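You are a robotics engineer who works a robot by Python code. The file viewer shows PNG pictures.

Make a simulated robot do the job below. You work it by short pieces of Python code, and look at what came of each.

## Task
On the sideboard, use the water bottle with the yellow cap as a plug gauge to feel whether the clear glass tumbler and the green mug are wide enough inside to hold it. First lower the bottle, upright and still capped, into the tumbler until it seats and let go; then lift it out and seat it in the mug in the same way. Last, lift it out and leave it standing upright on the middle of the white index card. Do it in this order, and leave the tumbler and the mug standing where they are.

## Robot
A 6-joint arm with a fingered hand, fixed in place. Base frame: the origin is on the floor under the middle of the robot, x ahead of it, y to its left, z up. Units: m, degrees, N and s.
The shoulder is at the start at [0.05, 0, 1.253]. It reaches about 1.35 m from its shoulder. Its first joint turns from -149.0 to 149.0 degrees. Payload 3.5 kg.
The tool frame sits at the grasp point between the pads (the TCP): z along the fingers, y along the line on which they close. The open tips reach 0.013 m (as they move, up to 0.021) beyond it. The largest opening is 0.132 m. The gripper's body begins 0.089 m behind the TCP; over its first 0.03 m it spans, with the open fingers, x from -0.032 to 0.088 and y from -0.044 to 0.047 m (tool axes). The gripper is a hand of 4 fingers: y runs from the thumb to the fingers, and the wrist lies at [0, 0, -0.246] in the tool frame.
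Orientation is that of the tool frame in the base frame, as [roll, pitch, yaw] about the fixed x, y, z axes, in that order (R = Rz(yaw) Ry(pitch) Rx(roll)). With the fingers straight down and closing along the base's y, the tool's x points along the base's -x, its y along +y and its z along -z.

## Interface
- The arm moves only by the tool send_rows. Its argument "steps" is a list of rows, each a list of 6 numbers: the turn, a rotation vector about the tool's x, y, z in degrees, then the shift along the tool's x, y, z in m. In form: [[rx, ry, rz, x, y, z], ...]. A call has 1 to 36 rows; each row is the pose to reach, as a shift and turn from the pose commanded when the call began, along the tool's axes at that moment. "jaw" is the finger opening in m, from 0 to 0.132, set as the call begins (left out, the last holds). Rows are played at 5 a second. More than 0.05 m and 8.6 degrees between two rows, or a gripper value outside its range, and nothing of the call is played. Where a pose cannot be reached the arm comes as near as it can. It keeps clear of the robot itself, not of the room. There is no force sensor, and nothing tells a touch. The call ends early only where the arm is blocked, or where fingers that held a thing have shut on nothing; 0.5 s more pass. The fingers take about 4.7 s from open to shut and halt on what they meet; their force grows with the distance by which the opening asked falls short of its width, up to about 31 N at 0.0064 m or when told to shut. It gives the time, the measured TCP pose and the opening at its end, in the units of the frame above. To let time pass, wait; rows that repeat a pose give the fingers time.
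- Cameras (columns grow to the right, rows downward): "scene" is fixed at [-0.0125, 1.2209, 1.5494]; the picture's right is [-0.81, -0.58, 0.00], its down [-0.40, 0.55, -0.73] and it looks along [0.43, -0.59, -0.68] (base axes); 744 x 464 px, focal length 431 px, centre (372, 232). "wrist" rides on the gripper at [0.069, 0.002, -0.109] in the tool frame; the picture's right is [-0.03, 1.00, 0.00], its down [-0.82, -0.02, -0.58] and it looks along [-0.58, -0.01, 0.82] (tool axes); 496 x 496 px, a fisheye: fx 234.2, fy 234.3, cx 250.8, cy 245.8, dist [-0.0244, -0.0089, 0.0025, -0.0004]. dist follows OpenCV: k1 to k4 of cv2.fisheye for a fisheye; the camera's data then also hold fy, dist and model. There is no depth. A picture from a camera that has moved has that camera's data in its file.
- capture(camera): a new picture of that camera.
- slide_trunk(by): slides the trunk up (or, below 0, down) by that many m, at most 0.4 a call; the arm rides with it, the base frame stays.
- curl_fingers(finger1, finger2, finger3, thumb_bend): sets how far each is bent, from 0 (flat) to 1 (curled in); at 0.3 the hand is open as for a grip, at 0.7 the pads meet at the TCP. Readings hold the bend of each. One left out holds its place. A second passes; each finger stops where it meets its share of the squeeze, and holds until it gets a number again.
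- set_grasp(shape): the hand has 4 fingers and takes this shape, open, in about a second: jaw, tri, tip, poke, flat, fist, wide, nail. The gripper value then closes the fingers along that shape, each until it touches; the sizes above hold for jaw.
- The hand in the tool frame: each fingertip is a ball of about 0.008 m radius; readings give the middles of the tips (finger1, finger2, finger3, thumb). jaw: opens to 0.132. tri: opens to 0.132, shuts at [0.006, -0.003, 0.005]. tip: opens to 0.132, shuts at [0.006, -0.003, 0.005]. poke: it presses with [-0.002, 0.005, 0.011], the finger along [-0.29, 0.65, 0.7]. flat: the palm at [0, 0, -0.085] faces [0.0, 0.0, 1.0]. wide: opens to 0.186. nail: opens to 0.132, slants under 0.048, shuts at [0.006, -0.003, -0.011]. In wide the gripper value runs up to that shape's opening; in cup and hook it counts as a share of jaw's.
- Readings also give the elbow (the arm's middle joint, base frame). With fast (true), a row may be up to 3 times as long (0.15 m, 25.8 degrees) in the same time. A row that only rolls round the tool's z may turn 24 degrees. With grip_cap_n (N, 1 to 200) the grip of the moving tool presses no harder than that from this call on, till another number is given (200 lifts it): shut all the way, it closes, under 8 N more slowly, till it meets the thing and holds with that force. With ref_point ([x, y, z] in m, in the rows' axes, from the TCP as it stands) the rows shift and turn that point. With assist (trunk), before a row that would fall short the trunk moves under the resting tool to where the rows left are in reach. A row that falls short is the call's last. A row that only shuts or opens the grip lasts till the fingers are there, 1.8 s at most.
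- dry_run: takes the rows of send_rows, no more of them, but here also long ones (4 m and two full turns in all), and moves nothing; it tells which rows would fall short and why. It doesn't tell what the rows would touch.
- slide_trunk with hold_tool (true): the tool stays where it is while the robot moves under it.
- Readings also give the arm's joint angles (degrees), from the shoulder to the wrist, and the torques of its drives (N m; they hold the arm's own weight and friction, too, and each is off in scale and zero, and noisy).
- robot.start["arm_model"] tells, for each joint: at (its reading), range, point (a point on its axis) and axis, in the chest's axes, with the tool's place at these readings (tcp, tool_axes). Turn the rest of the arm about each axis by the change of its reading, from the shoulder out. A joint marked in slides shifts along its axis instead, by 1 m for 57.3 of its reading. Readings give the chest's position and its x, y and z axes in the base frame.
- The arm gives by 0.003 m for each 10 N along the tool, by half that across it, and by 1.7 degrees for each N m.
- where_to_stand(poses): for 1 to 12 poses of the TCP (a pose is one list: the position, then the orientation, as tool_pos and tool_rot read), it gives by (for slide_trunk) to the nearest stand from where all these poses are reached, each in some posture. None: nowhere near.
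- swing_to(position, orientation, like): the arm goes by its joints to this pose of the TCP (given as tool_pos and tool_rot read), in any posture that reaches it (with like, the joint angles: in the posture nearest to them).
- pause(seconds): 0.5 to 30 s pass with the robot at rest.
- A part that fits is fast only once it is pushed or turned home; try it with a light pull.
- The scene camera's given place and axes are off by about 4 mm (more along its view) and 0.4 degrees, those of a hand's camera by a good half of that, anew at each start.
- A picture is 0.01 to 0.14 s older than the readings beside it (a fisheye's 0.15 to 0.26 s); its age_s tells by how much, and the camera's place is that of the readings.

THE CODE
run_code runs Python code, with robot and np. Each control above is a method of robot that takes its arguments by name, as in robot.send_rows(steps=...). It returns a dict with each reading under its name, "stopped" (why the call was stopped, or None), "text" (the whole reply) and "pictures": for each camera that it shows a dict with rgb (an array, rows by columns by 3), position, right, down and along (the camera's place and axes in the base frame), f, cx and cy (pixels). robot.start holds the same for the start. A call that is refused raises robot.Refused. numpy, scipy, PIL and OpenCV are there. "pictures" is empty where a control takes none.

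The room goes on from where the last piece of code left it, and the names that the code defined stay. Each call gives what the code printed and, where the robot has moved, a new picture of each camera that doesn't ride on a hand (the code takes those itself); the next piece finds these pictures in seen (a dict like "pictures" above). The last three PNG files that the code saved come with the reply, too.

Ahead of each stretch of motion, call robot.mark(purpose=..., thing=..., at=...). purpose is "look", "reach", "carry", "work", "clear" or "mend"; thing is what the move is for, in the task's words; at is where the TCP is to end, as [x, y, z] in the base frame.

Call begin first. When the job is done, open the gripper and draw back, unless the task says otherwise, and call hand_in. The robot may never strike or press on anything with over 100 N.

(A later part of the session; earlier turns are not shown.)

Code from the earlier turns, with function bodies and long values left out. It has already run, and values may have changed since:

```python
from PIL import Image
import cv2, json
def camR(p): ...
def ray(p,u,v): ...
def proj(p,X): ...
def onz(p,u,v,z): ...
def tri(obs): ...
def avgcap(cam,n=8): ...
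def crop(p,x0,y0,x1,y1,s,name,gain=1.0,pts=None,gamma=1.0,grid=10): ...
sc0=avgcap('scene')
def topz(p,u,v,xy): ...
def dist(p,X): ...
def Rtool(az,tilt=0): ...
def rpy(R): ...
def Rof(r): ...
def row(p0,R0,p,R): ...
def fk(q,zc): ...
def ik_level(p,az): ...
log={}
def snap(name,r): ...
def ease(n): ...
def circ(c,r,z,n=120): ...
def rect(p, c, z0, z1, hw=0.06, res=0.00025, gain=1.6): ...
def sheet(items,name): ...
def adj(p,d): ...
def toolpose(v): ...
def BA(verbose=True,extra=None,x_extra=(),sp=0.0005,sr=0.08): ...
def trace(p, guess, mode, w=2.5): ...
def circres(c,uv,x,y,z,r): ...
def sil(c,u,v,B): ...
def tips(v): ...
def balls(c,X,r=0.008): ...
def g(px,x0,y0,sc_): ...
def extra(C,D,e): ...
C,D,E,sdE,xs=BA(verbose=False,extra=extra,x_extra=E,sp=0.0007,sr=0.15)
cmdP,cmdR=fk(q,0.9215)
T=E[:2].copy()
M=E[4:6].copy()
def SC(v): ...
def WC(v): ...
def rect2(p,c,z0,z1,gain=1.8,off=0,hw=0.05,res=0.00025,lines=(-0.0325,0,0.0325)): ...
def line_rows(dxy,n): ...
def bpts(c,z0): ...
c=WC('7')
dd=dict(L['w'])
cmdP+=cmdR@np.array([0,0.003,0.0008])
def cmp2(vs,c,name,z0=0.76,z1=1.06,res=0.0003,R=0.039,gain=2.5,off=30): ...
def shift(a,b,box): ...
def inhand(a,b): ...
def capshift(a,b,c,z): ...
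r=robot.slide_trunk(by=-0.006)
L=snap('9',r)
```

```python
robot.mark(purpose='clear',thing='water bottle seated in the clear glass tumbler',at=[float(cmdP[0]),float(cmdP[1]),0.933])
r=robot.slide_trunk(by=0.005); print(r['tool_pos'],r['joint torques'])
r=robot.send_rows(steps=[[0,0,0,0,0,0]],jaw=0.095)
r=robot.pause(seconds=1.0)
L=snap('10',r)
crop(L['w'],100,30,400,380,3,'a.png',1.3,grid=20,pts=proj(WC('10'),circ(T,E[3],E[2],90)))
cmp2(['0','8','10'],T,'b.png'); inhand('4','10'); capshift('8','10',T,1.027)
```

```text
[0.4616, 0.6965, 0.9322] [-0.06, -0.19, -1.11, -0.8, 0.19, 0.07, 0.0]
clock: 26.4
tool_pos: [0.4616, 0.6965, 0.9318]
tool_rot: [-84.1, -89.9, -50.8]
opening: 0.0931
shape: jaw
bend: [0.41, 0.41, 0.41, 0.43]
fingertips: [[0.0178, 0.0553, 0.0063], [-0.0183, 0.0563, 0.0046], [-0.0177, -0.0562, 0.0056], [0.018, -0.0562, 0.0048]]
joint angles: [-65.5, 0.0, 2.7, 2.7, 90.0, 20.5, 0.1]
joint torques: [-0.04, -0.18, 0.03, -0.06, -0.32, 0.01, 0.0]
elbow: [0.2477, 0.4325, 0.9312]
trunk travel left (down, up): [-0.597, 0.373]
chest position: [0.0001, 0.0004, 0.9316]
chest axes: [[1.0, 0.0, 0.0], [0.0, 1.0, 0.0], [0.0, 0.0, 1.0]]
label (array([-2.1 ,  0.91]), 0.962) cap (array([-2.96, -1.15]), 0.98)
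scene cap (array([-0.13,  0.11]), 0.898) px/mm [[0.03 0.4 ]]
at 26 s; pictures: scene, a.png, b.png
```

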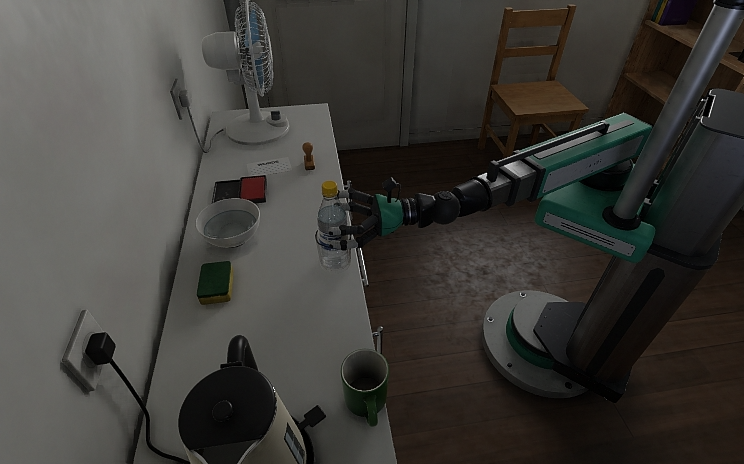

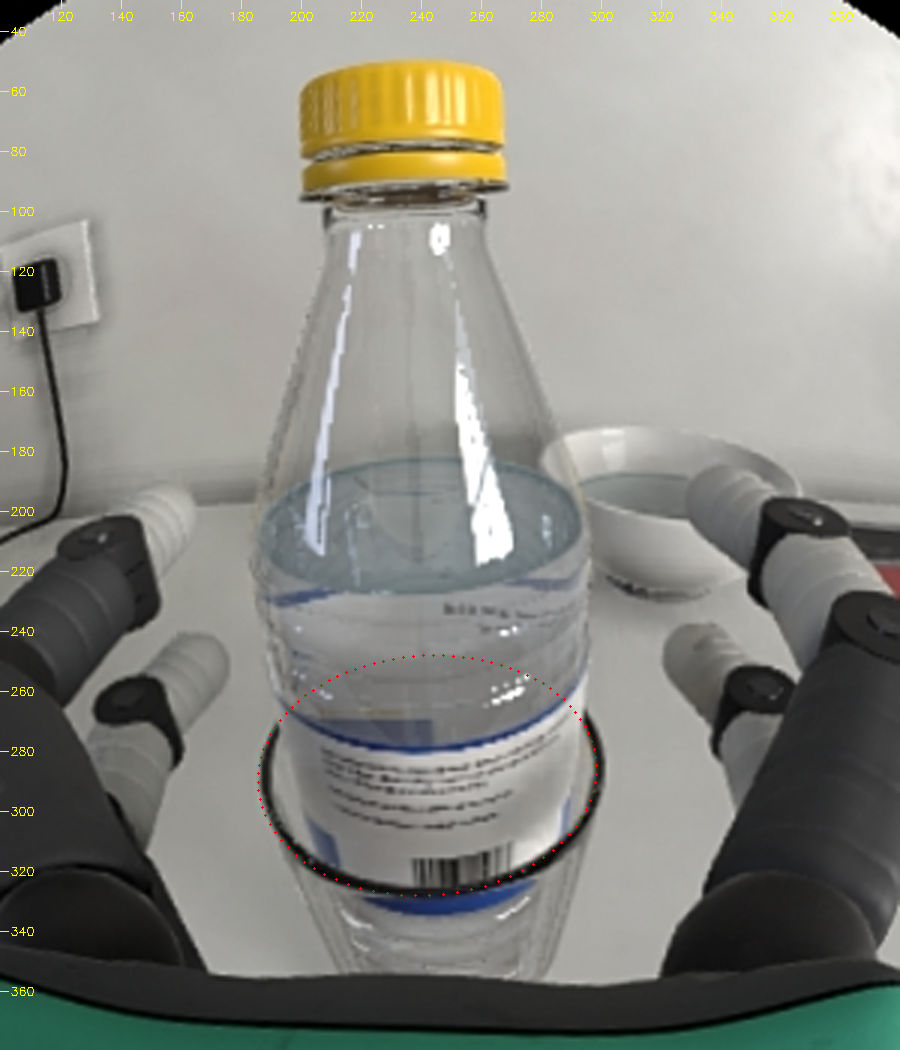

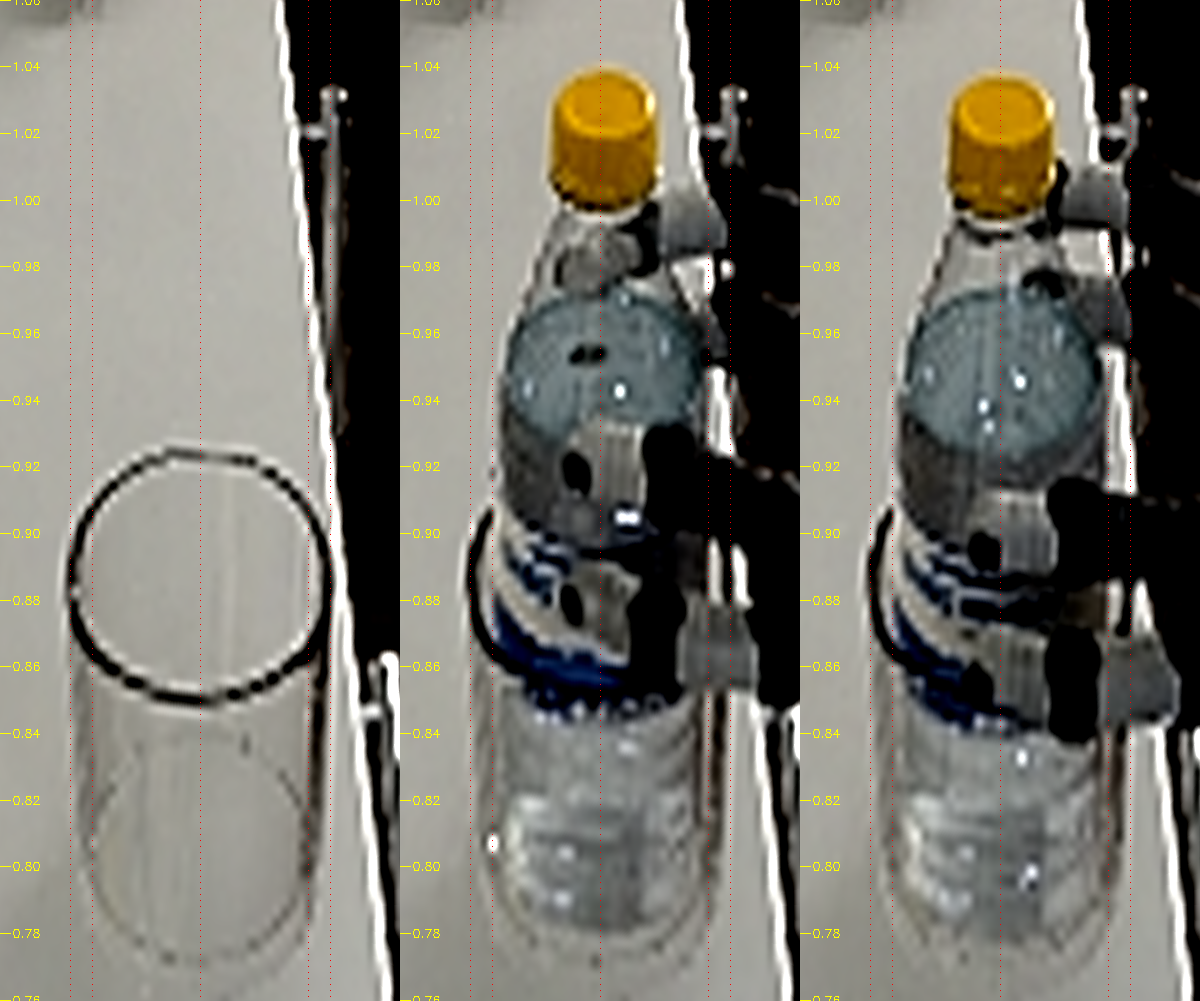

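```python
robot.mark(purpose='reach',thing='water bottle in the tumbler',at=[float(cmdP[0]),float(cmdP[1]),0.932])
r=robot.send_rows(steps=[[0,0,0,0,-0.001,0]],jaw=0.0,grip_cap_n=18); cmdP+=cmdR@np.array([0,-0.001,0])
print(r['text'])
```

```text
clock: 27.0
tool_pos: [0.4616, 0.6965, 0.9318]
tool_rot: [-84.5, -89.8, -50.7]
opening: 0.0874
shape: jaw
bend: [0.44, 0.45, 0.44, 0.44]
fingertips: [[0.0187, 0.0511, 0.0068], [-0.0184, 0.0502, 0.0047], [-0.018, -0.0504, 0.0046], [0.0183, -0.0483, 0.0053]]
joint angles: [-65.5, 0.0, 2.7, 2.7, 90.0, 20.5, 0.1]
joint torques: [-0.04, -0.19, -0.12, -0.08, -0.31, 0.01, 0.01]
elbow: [0.2477, 0.4325, 0.9312]
joints allow a turn about the tool's z of: [170.0, -170.0]
trunk travel left (down, up): [-0.597, 0.373]
chest position: [0.0001, 0.0004, 0.9316]
chest axes: [[1.0, 0.0, 0.0], [0.0, 1.0, 0.0], [0.0, 0.0, 1.0]]
at 27 s; pictures: scene
```

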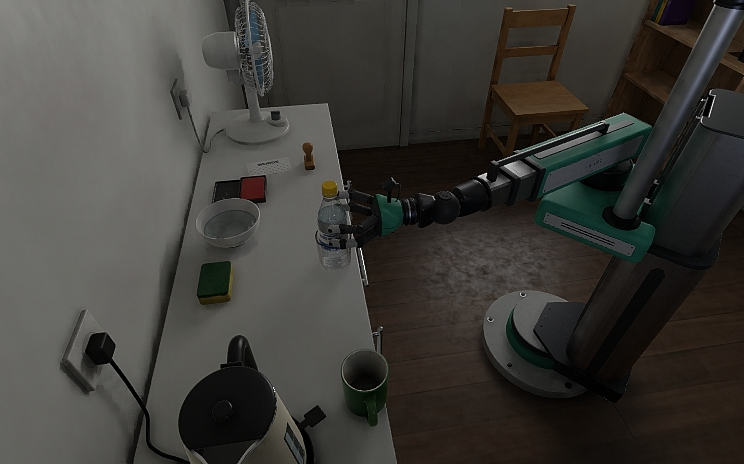

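```python
r=robot.send_rows(steps=[[0,0,0,0,0,0]],jaw=0.0)
print(r['clock'],r['opening'],r['fingertips'])
if r['opening']>0.058:
    r=robot.pause(seconds=1.0); print(r['clock'],r['opening'],r['fingertips'])
L=snap('11',r)
if 0.045<r['opening']<0.062:
    robot.mark(purpose='carry',thing='water bottle out of the tumbler into the green mug',at=[float(M[0]),float(M[1]-0.003),0.928])
    r=robot.slide_trunk(by=0.015)
    L=snap('12',r)
    crop(L['w'],100,30,400,380,3,'a.png',1.3,grid=20,pts=proj(WC('12'),circ(T,E[3],E[2],90)))
    cmp2(['10','11','12'],T,'b.png'); inhand('7','12')
```

```text
28.7 0.0569 [[0.0183, 0.0307, 0.0057], [-0.0178, 0.0324, 0.0051], [-0.0185, -0.0404, 0.0057], [0.0182, -0.038, 0.0051]]
clock: 28.7
tool_pos: [0.4618, 0.6964, 0.9319]
tool_rot: [-77.2, -89.9, -57.7]
opening: 0.0569
shape: jaw
bend: [0.56, 0.55, 0.51, 0.52]
fingertips: [[0.0183, 0.0307, 0.0057], [-0.0178, 0.0324, 0.0051], [-0.0185, -0.0404, 0.0057], [0.0182, -0.038, 0.0051]]
joint angles: [-65.5, 0.0, 2.7, 2.7, 90.0, 20.5, 0.1]
joint torques: [-0.1, -0.2, -0.21, -0.13, -0.27, -0.08, 0.03]
elbow: [0.2477, 0.4325, 0.9312]
joints allow a turn about the tool's z of: [170.0, -170.0]
trunk travel left (down, up): [-0.597, 0.373]
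chest position: [0.0001, 0.0004, 0.9316]
chest axes: [[1.0, 0.0, 0.0], [0.0, 1.0, 0.0], [0.0, 0.0, 1.0]]
clock: 29.6
tool_pos: [0.4622, 0.6981, 0.9477]
tool_rot: [-74.2, -89.8, -60.8]
opening: 0.0535
shape: jaw
bend: [0.57, 0.56, 0.52, 0.52]
fingertips: [[0.0181, 0.0304, 0.0048], [-0.018, 0.031, 0.0051], [-0.0174, -0.0382, 0.0048], [0.0181, -0.0363, 0.0051]]
joint angles: [-65.5, 0.0, 2.7, 2.7, 89.9, 20.5, 0.2]
joint torques: [0.33, -0.21, 0.17, 0.05, -0.68, -0.03, 0.05]
elbow: [0.2476, 0.4302, 0.9454]
trunk travel left (down, up): [-0.612, 0.358]
chest position: [0.0008, -0.0006, 0.9484]
chest axes: [[1.0, 0.0, -0.0002], [0.0, 1.0, -0.0003], [0.0002, 0.0003, 1.0]]
label (array([-1.36,  0.06]), 0.98) cap (array([-2.69, -0.59]), 0.986)
at 30 s; pictures: scene, a.png, b.png
```

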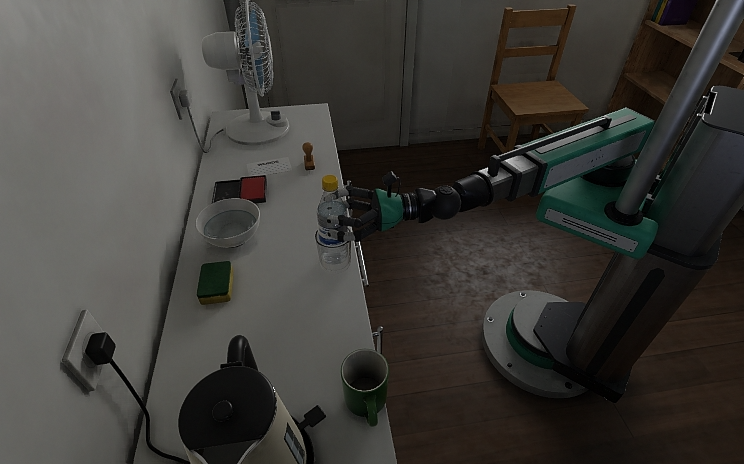

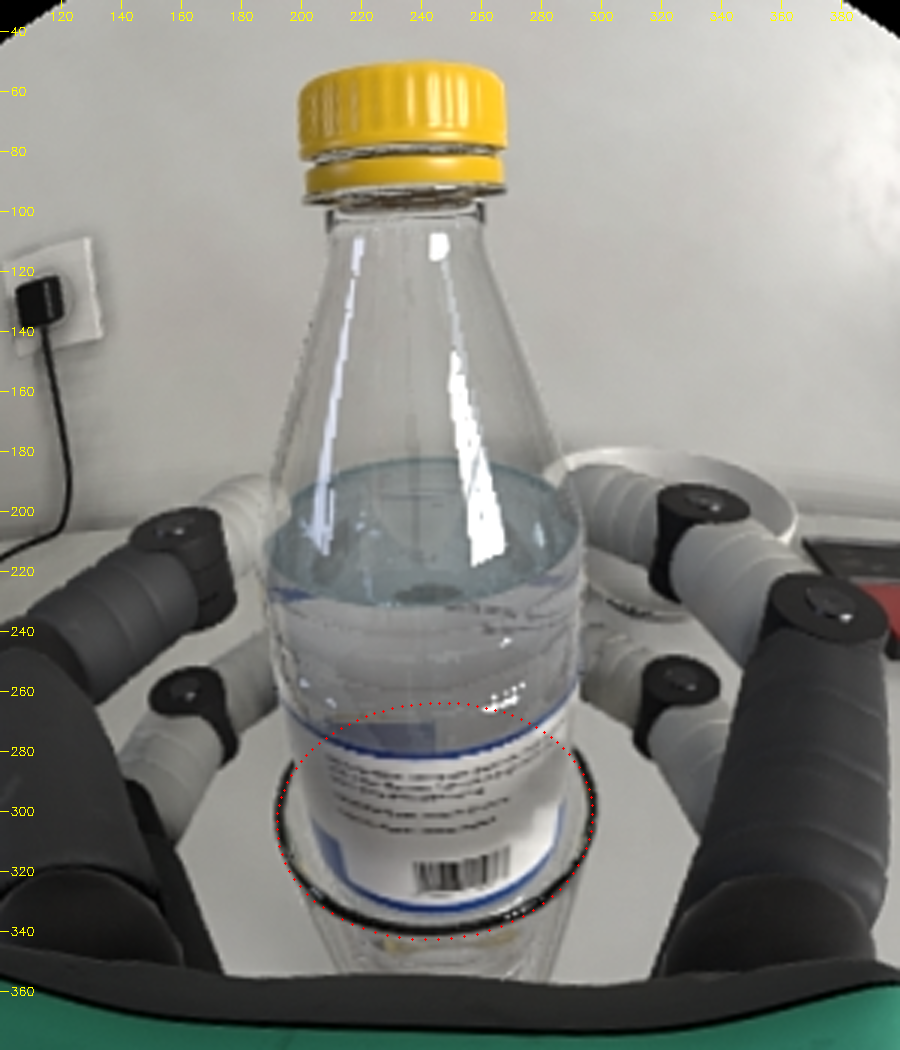

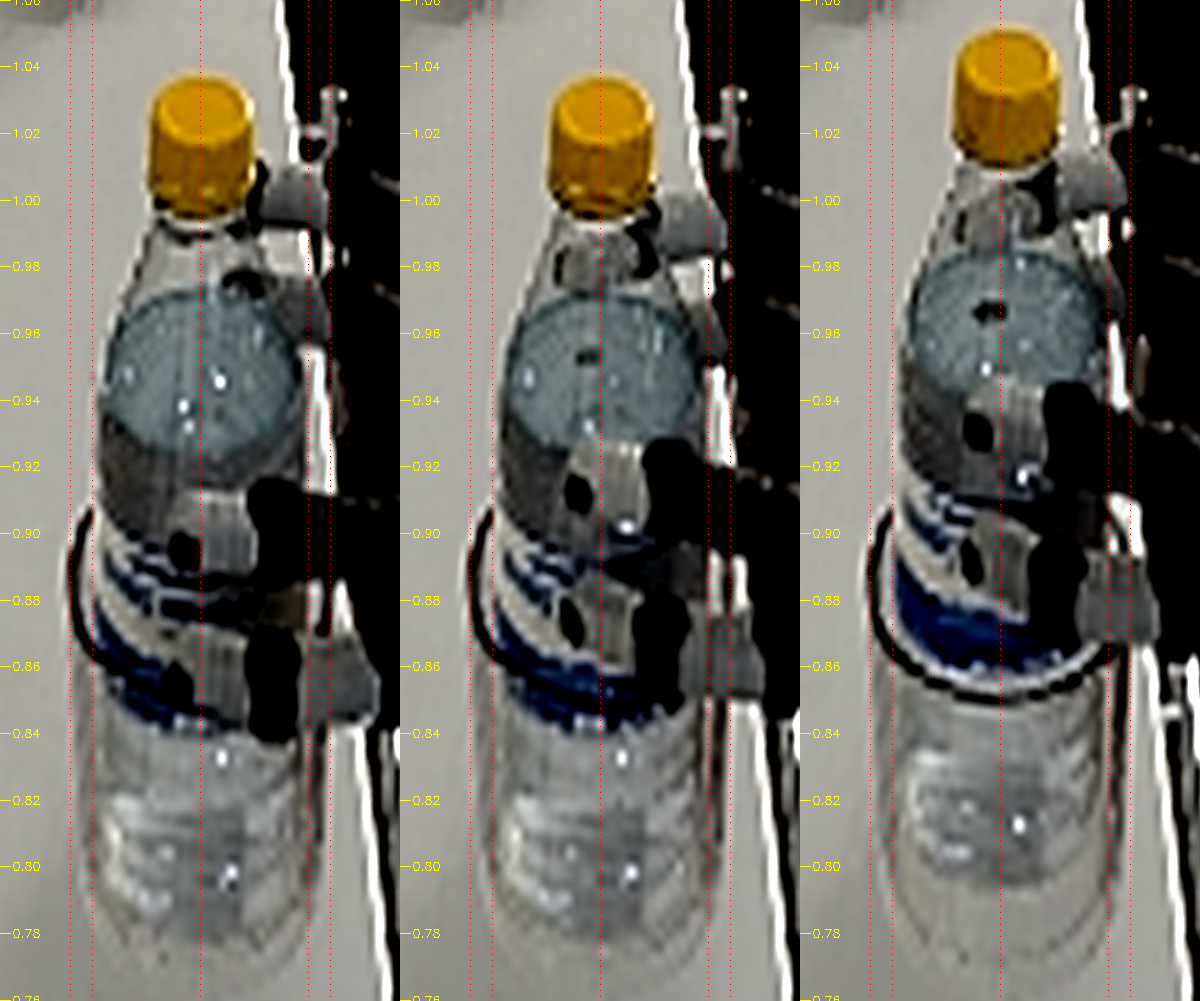

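```python
r=robot.slide_trunk(by=0.087); print(r['tool_pos'],r['opening'],r['joint torques'])
rows=line_rows(M-T,17)
dr=robot.dry_run(steps=rows)['text']; print(dr)
assert dr.startswith('every') and 0.045<r['opening']<0.06 and r['tool_pos'][2]>1.03
r=robot.send_rows(steps=rows); cmdP[:2]+=M-T; print(cmdP)
L=snap('13',r)
crop(L['w'],150,200,350,380,6,'a.png',1.3,grid=20,pts=proj(WC('13'),circ(M,E[7],E[6],90)))
cmp2(['0','13'],M,'b.png',z0=0.74,z1=1.16,res=0.00035,R=0.0372,gain=2.2,off=0); inhand('12','13')
print('tumbler shift',shift(log['0']['s'],L['s'],(311,219,353,252)))
```

```text
[0.4622, 0.6994, 1.0347] 0.0535 [-0.18, -0.19, 0.23, 0.11, -0.68, 0.02, 0.05]
every row is in reach
fingertips at the last pose, as now bent (base frame): [[0.237, 0.903, 1.052], [0.238, 0.902, 1.016], [0.189, 0.951, 1.016], [0.19, 0.949, 1.052]]
[0.21100563 0.92104569 1.03149997]
clock: 35.0
tool_pos: [0.2123, 0.9208, 1.0349]
tool_rot: [-172.0, -89.7, 36.9]
opening: 0.0536
shape: jaw
bend: [0.57, 0.56, 0.52, 0.52]
fingertips: [[0.0181, 0.0304, 0.0048], [-0.0176, 0.03, 0.0039], [-0.0174, -0.0382, 0.0048], [0.0181, -0.0363, 0.0051]]
joint angles: [-91.0, 0.0, 7.6, 7.6, 90.4, 46.0, -0.3]
joint torques: [0.29, -0.17, -0.18, -0.21, -1.3, -0.11, 0.03]
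elbow: [0.0348, 0.6475, 1.0358]
joints allow a turn about the tool's z of: [170.0, -170.0]
trunk travel left (down, up): [-0.699, 0.271]
chest position: [0.0009, 0.0011, 1.0364]
chest axes: [[1.0, 0.0, -0.0001], [0.0, 1.0, -0.0003], [0.0001, 0.0003, 1.0]]
label (array([-0.47,  0.03]), 0.96) cap (array([-0.11, -0.06]), 0.985)
tumbler shift (array([0.  , 0.03]), 0.975)
at 35 s; pictures: scene, a.png, b.png
```

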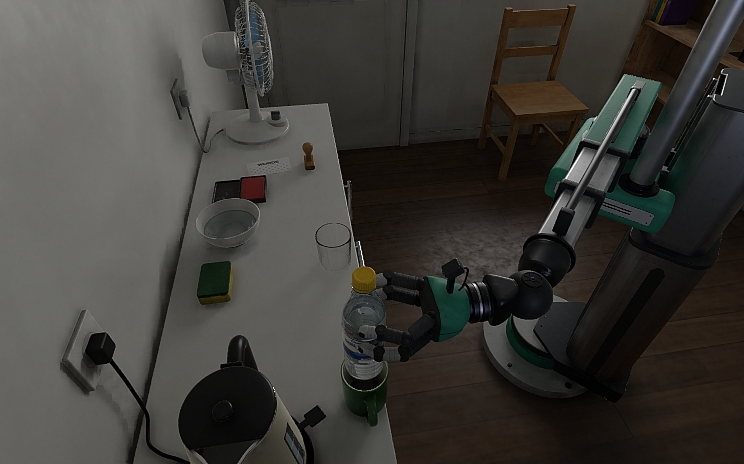

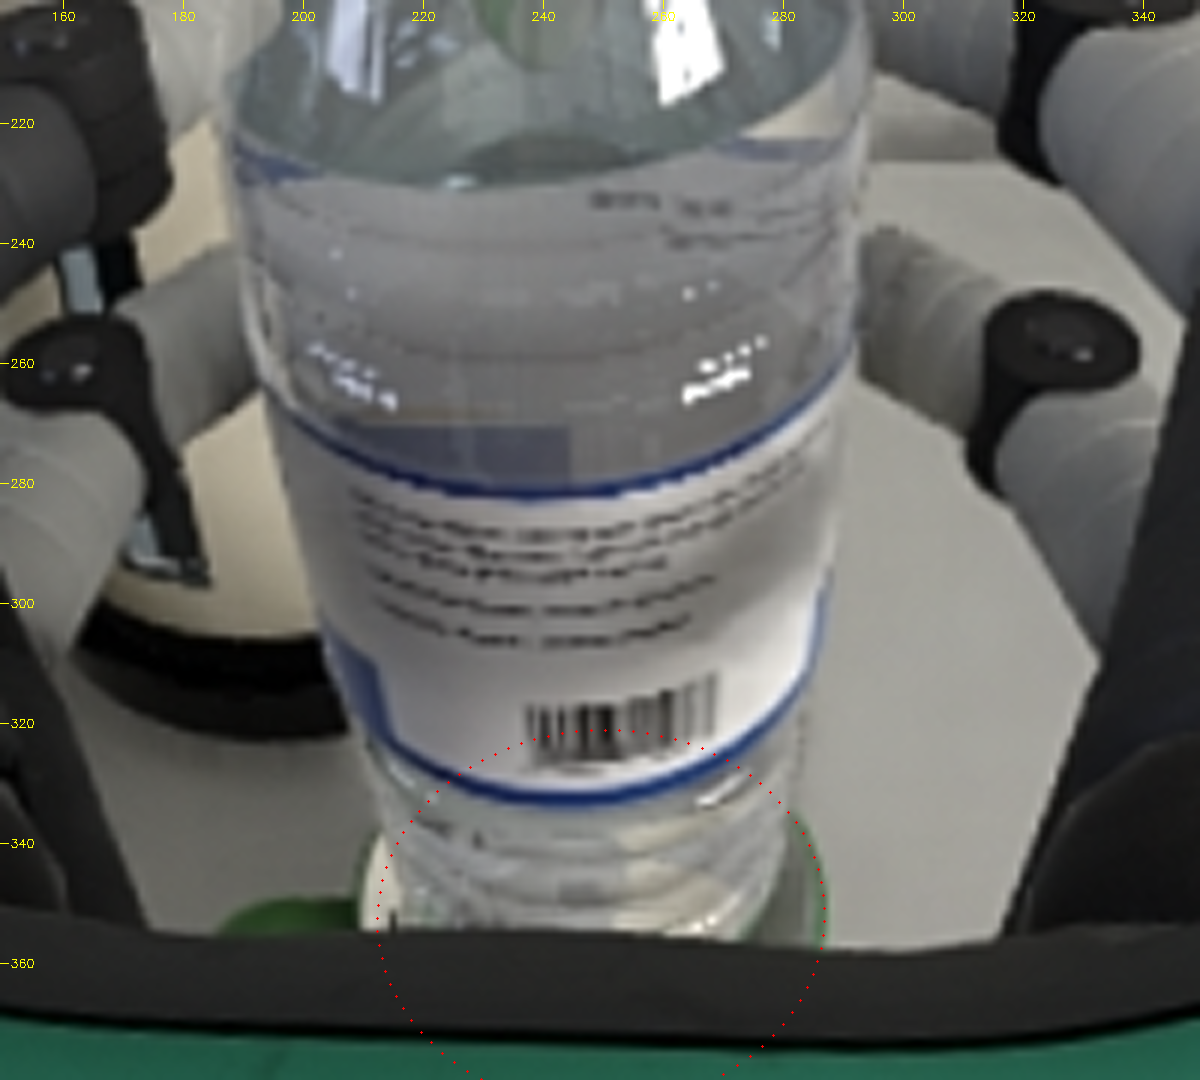

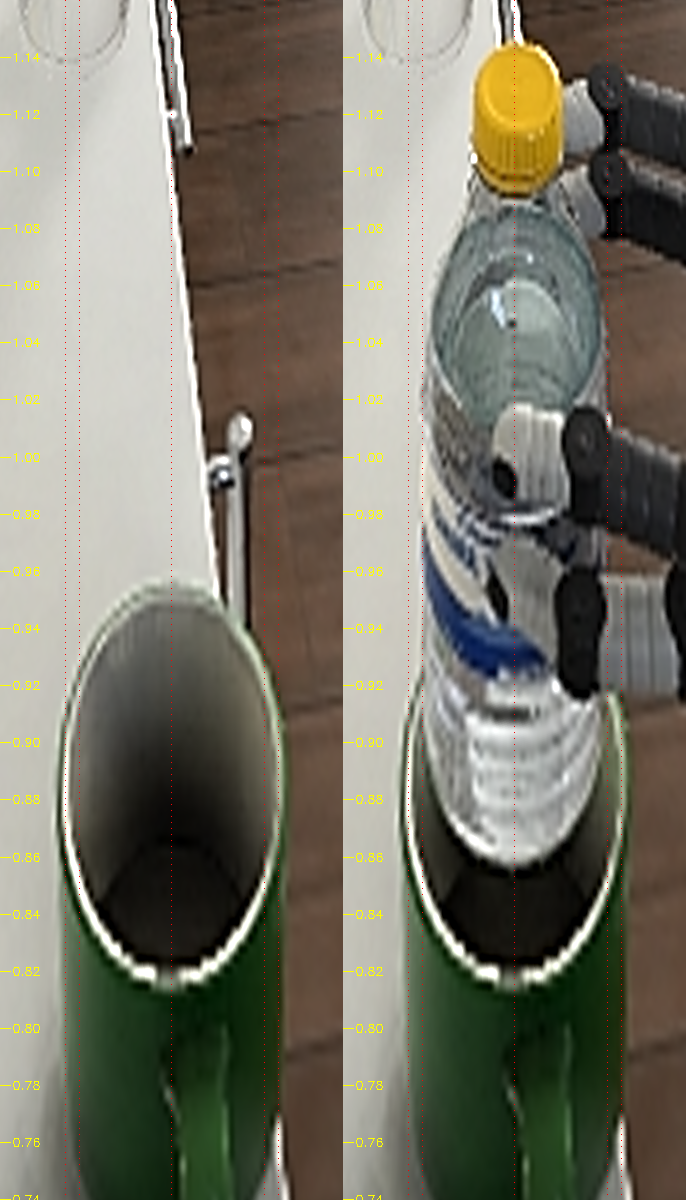

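```python
arc=np.array([(350,383.5),(355,379.7),(360,377.6),(365,377),(370,377.6),(375,379.5),(379,382.3)])
for z in (0.8,0.803,0.806,0.809): print(z,[np.linalg.norm(onz(C['s'],*uv,z)[:2]-M).round(4).item() for uv in arc])
r=robot.slide_trunk(by=-0.104)
L=snap('14',r)
crop(L['w'],150,200,350,380,6,'a.png',1.3,grid=20,pts=proj(WC('14'),circ(M,E[7],E[6],90)))
crop(L['s'],325,300,445,435,8,'b.png',2.0,gamma=0.8); inhand('13','14')
print('mug shift',shift(log['0']['s'],L['s'],(340,395,384,430)))
```

```text
0.8 [0.0353, 0.035, 0.0352, 0.0351, 0.0352, 0.0355, 0.0358]
0.803 [0.0342, 0.0336, 0.0336, 0.0335, 0.0337, 0.0341, 0.0347]
0.806 [0.0332, 0.0322, 0.032, 0.0319, 0.0321, 0.0328, 0.0337]
0.809 [0.0322, 0.0308, 0.0305, 0.0303, 0.0306, 0.0315, 0.0326]
clock: 36.7
tool_pos: [0.2109, 0.9227, 0.9307]
tool_rot: [-41.5, -89.9, -93.4]
opening: 0.0529
shape: jaw
bend: [0.57, 0.56, 0.52, 0.53]
fingertips: [[0.0181, 0.0304, 0.0048], [-0.0176, 0.03, 0.0039], [-0.0174, -0.0382, 0.0048], [0.0181, -0.0363, 0.0051]]
joint angles: [-91.0, 0.0, 7.6, 7.6, 89.9, 45.9, 0.1]
joint torques: [-0.31, -0.18, -0.1, -0.14, -1.24, 0.06, 0.01]
elbow: [0.041, 0.6483, 0.9306]
trunk travel left (down, up): [-0.595, 0.375]
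chest position: [-0.0004, 0.0013, 0.9316]
chest axes: [[1.0, 0.0, -0.0001], [0.0, 1.0, -0.0003], [0.0001, 0.0003, 1.0]]
label (array([-0.75, -0.29]), 0.656) cap (array([ 0.45, -0.4 ]), 0.862)
mug shift (array([0.12, 0.08]), 0.989)
at 37 s; pictures: scene, a.png, b.png
```

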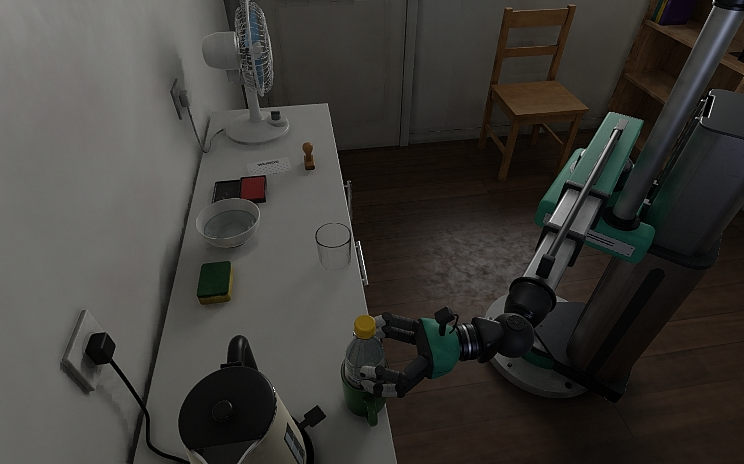

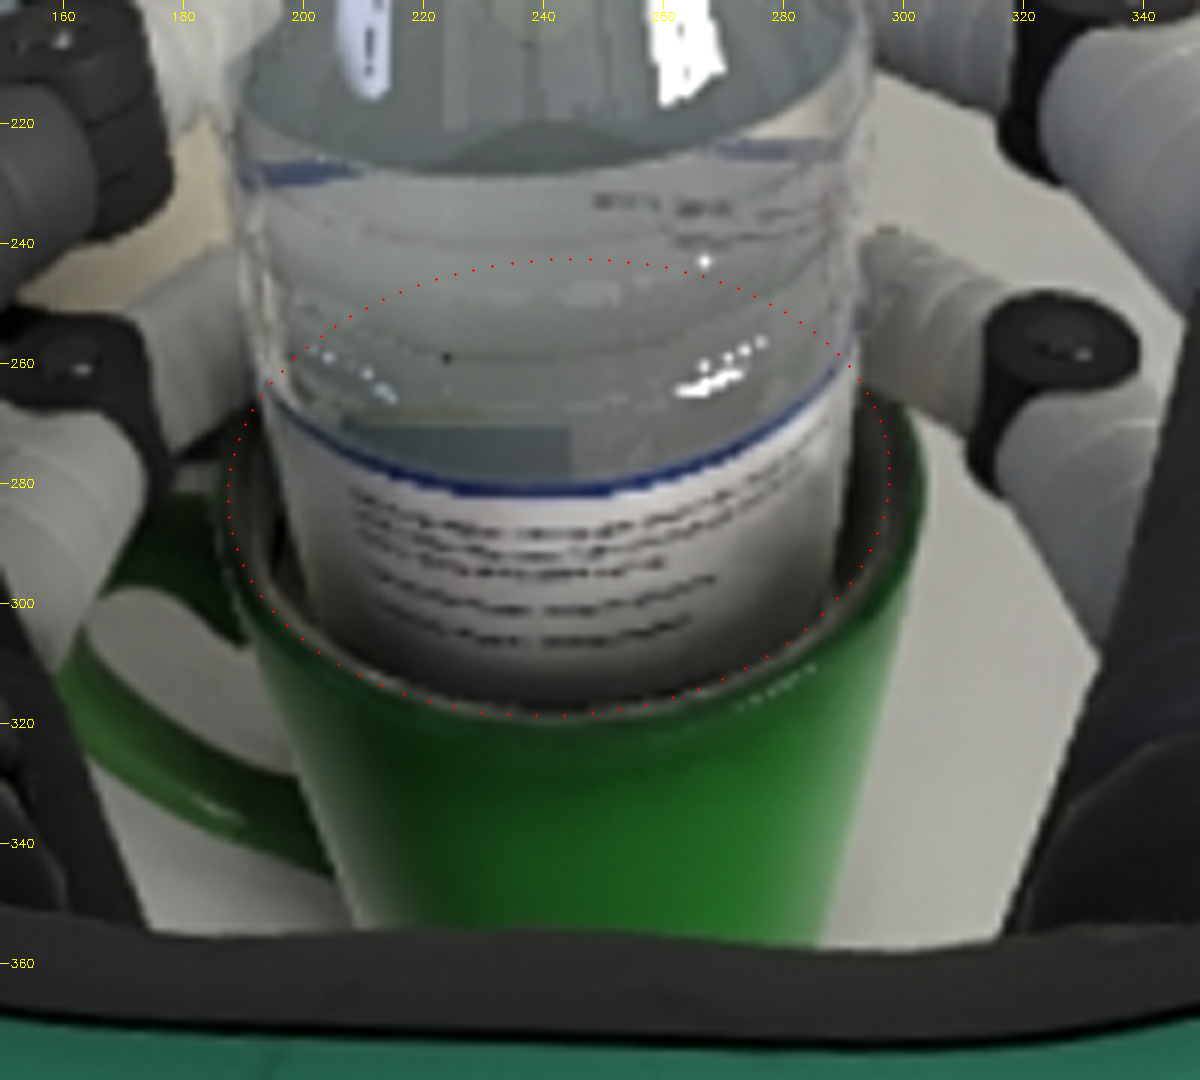

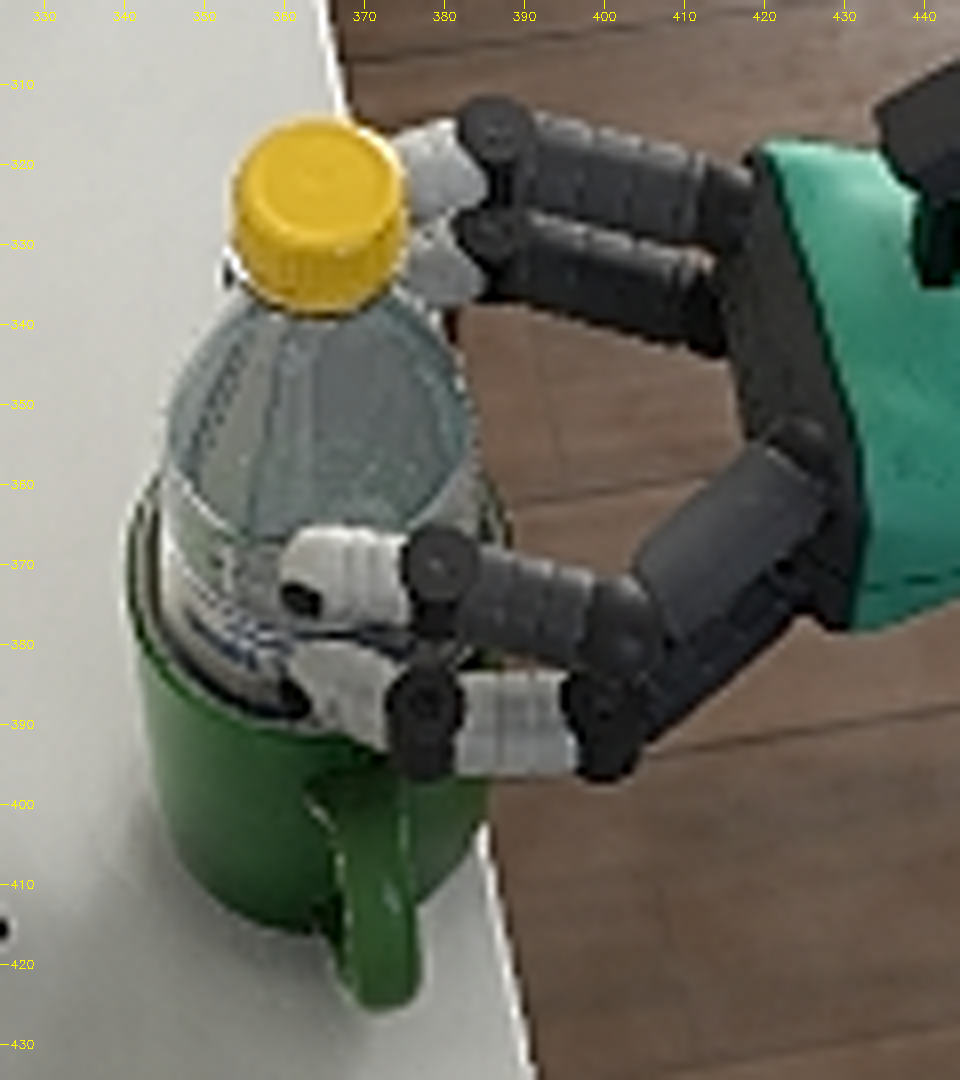

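```python
for st in (0.003,0.002,0.002,0.0015):
    r=robot.slide_trunk(by=-st)
    print(r['clock'],r['tool_pos'],r['trunk travel left (down, up)'],r['joint torques'])
    if r['joint torques'][4]>-0.85: break
L=snap('15',r)
crop(L['w'],150,200,350,380,6,'a.png',1.3,grid=20,pts=proj(WC('15'),circ(M,E[7],E[6],90)))
crop(L['s'],325,300,445,435,8,'b.png',2.0,gamma=0.8); inhand('14','15');capshift('14','15',M,1.022)
```

```text
37.3 [0.2106, 0.9209, 0.9291] [-0.592, 0.378] [0.13, -0.19, -0.63, -0.49, -0.85, 0.02, 0.0]
37.8 [0.2111, 0.9211, 0.9271] [-0.59, 0.38] [0.28, -0.16, -1.15, -0.85, 0.55, 0.12, 0.04]
clock: 37.8
tool_pos: [0.2111, 0.9211, 0.9271]
tool_rot: [6.8, -89.8, -141.7]
opening: 0.053
shape: jaw
bend: [0.57, 0.56, 0.52, 0.53]
fingertips: [[0.0181, 0.0304, 0.0048], [-0.0176, 0.03, 0.0039], [-0.0174, -0.0382, 0.0048], [0.0188, -0.0364, 0.0047]]
joint angles: [-90.9, 0.0, 7.7, 7.7, 89.8, 45.9, 0.1]
joint torques: [0.28, -0.16, -1.15, -0.85, 0.55, 0.12, 0.04]
elbow: [0.0397, 0.65, 0.9244]
trunk travel left (down, up): [-0.59, 0.38]
chest position: [0.0001, -0.0, 0.9275]
chest axes: [[1.0, 0.0, 0.0002], [0.0, 1.0, 0.0007], [-0.0002, -0.0007, 1.0]]
label (array([-0.28, -0.27]), 0.987) cap (array([ 0.02, -0.47]), 0.986)
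scene cap (array([-0.51,  1.13]), 0.962) px/mm [[0.01 0.4 ]]
at 38 s; pictures: scene, a.png, b.png
```

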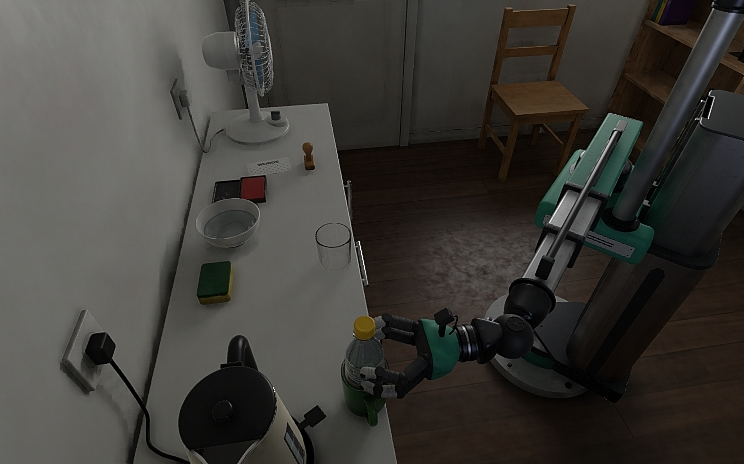

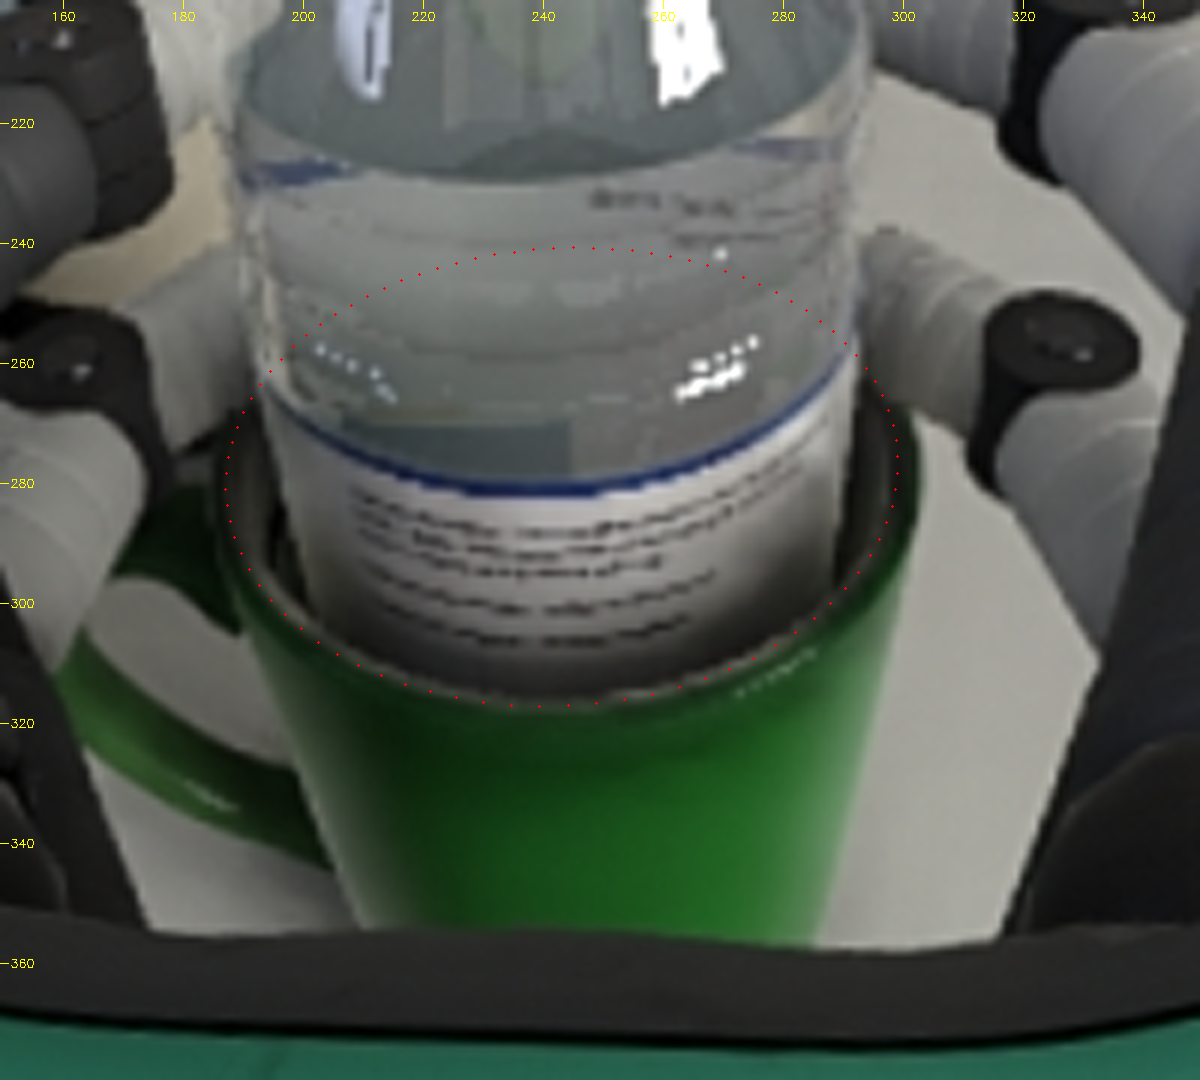

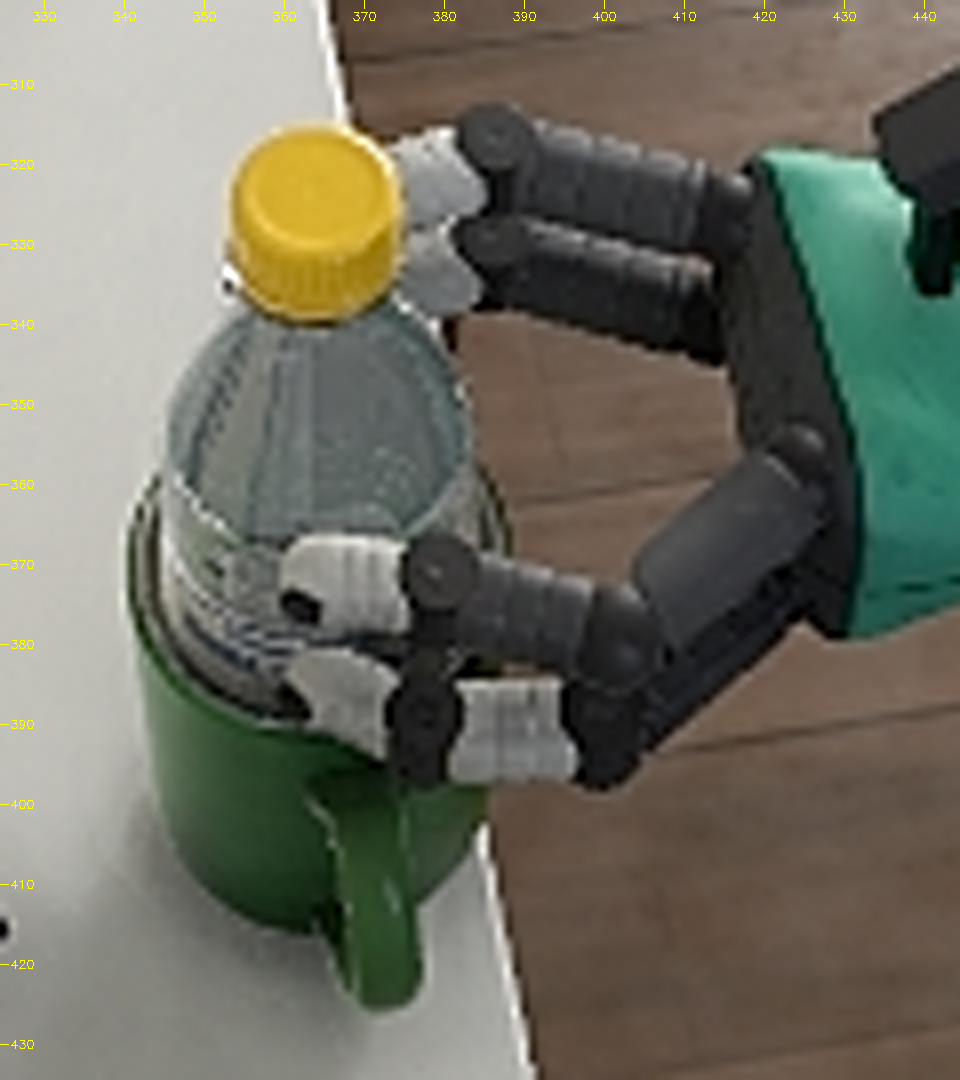

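```python
robot.mark(purpose='clear',thing='water bottle seated in the green mug',at=[float(cmdP[0]),float(cmdP[1]),0.927])
r=robot.send_rows(steps=[[0,0,0,0,0,0]],jaw=0.095)
r=robot.pause(seconds=1.0)
L=snap('16',r)
crop(L['w'],100,30,400,380,3,'a.png',1.3,grid=20,pts=proj(WC('16'),circ(M,E[7],E[6],90)))
crop(L['s'],325,300,445,435,8,'b.png',2.0,gamma=0.8); inhand('4','16');capshift('15','16',M,1.022)
card=(D['c1']+D['c3'])/2; print('card',card,np.linalg.norm(D['c1']-D['c2']),np.linalg.norm(D['c3']-D['c2']),D['knob'],D['red1'],D['red2'])
for n,(u,v) in dict(stamp=(309.5,166),fan=(257,129),fanfront=(255,144),fanR=(289,127),bowl=(231,233)).items(): print(n,onz(C['s'],u,v,0.80).round(3))
fanxy=onz(C['s'],257,129,0.81)[:2]
for uv in [(256,118),(262,96),(273,60),(250,2),(240,50),(256,48)]: print(uv,topz(C['s'],*uv,fanxy).round(3))
crop(sc0,190,0,340,185,6,'c.png',1.8);
```

```text
clock: 40.4
tool_pos: [0.2119, 0.9207, 0.9266]
tool_rot: [-160.9, -89.8, 26.0]
opening: 0.0918
shape: jaw
bend: [0.41, 0.42, 0.41, 0.42]
fingertips: [[0.0177, 0.0561, 0.005], [-0.0179, 0.0549, 0.0054], [-0.0182, -0.0566, 0.0054], [0.0186, -0.0556, 0.0052]]
joint angles: [-90.9, 0.0, 7.6, 7.6, 90.3, 45.9, -0.1]
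joint torques: [-0.04, -0.21, 0.21, -0.21, -0.67, 0.0, 0.01]
elbow: [0.0397, 0.65, 0.9244]
trunk travel left (down, up): [-0.59, 0.38]
chest position: [0.0009, -0.0005, 0.9259]
chest axes: [[1.0, 0.0, 0.0], [0.0, 1.0, 0.0], [0.0, 0.0, 1.0]]
label (array([-4.51, -0.41]), 0.61) cap (array([-3.72, -6.1 ]), 0.886)
scene cap (array([-0.7 ,  0.36]), 0.822) px/mm [[0.01 0.4 ]]
card [0.87102113 0.51262057 0.79918107] 0.1271359733584642 0.0726254661998855 [0.78550458 0.42781803 0.85609941] [0.87397575 0.61422466 0.81193804] [0.83170773 0.56985275 0.81171699]
stamp [0.772 0.44  0.8  ]
fan [1.062 0.379 0.8  ]
fanfront [0.997 0.449 0.8  ]
fanR [0.983 0.306 0.8  ]
bowl [0.736 0.777 0.8  ]
(256, 118) [1.045 0.388 0.85 ]
(262, 96) [1.025 0.363 0.922]
(273, 60) [0.99  0.326 1.033]
(250, 2) [1.016 0.353 1.195]
(240, 50) [1.049 0.393 1.07 ]
(256, 48) [1.02  0.357 1.071]
at 40 s; pictures: scene, a.png, b.png, c.png
```

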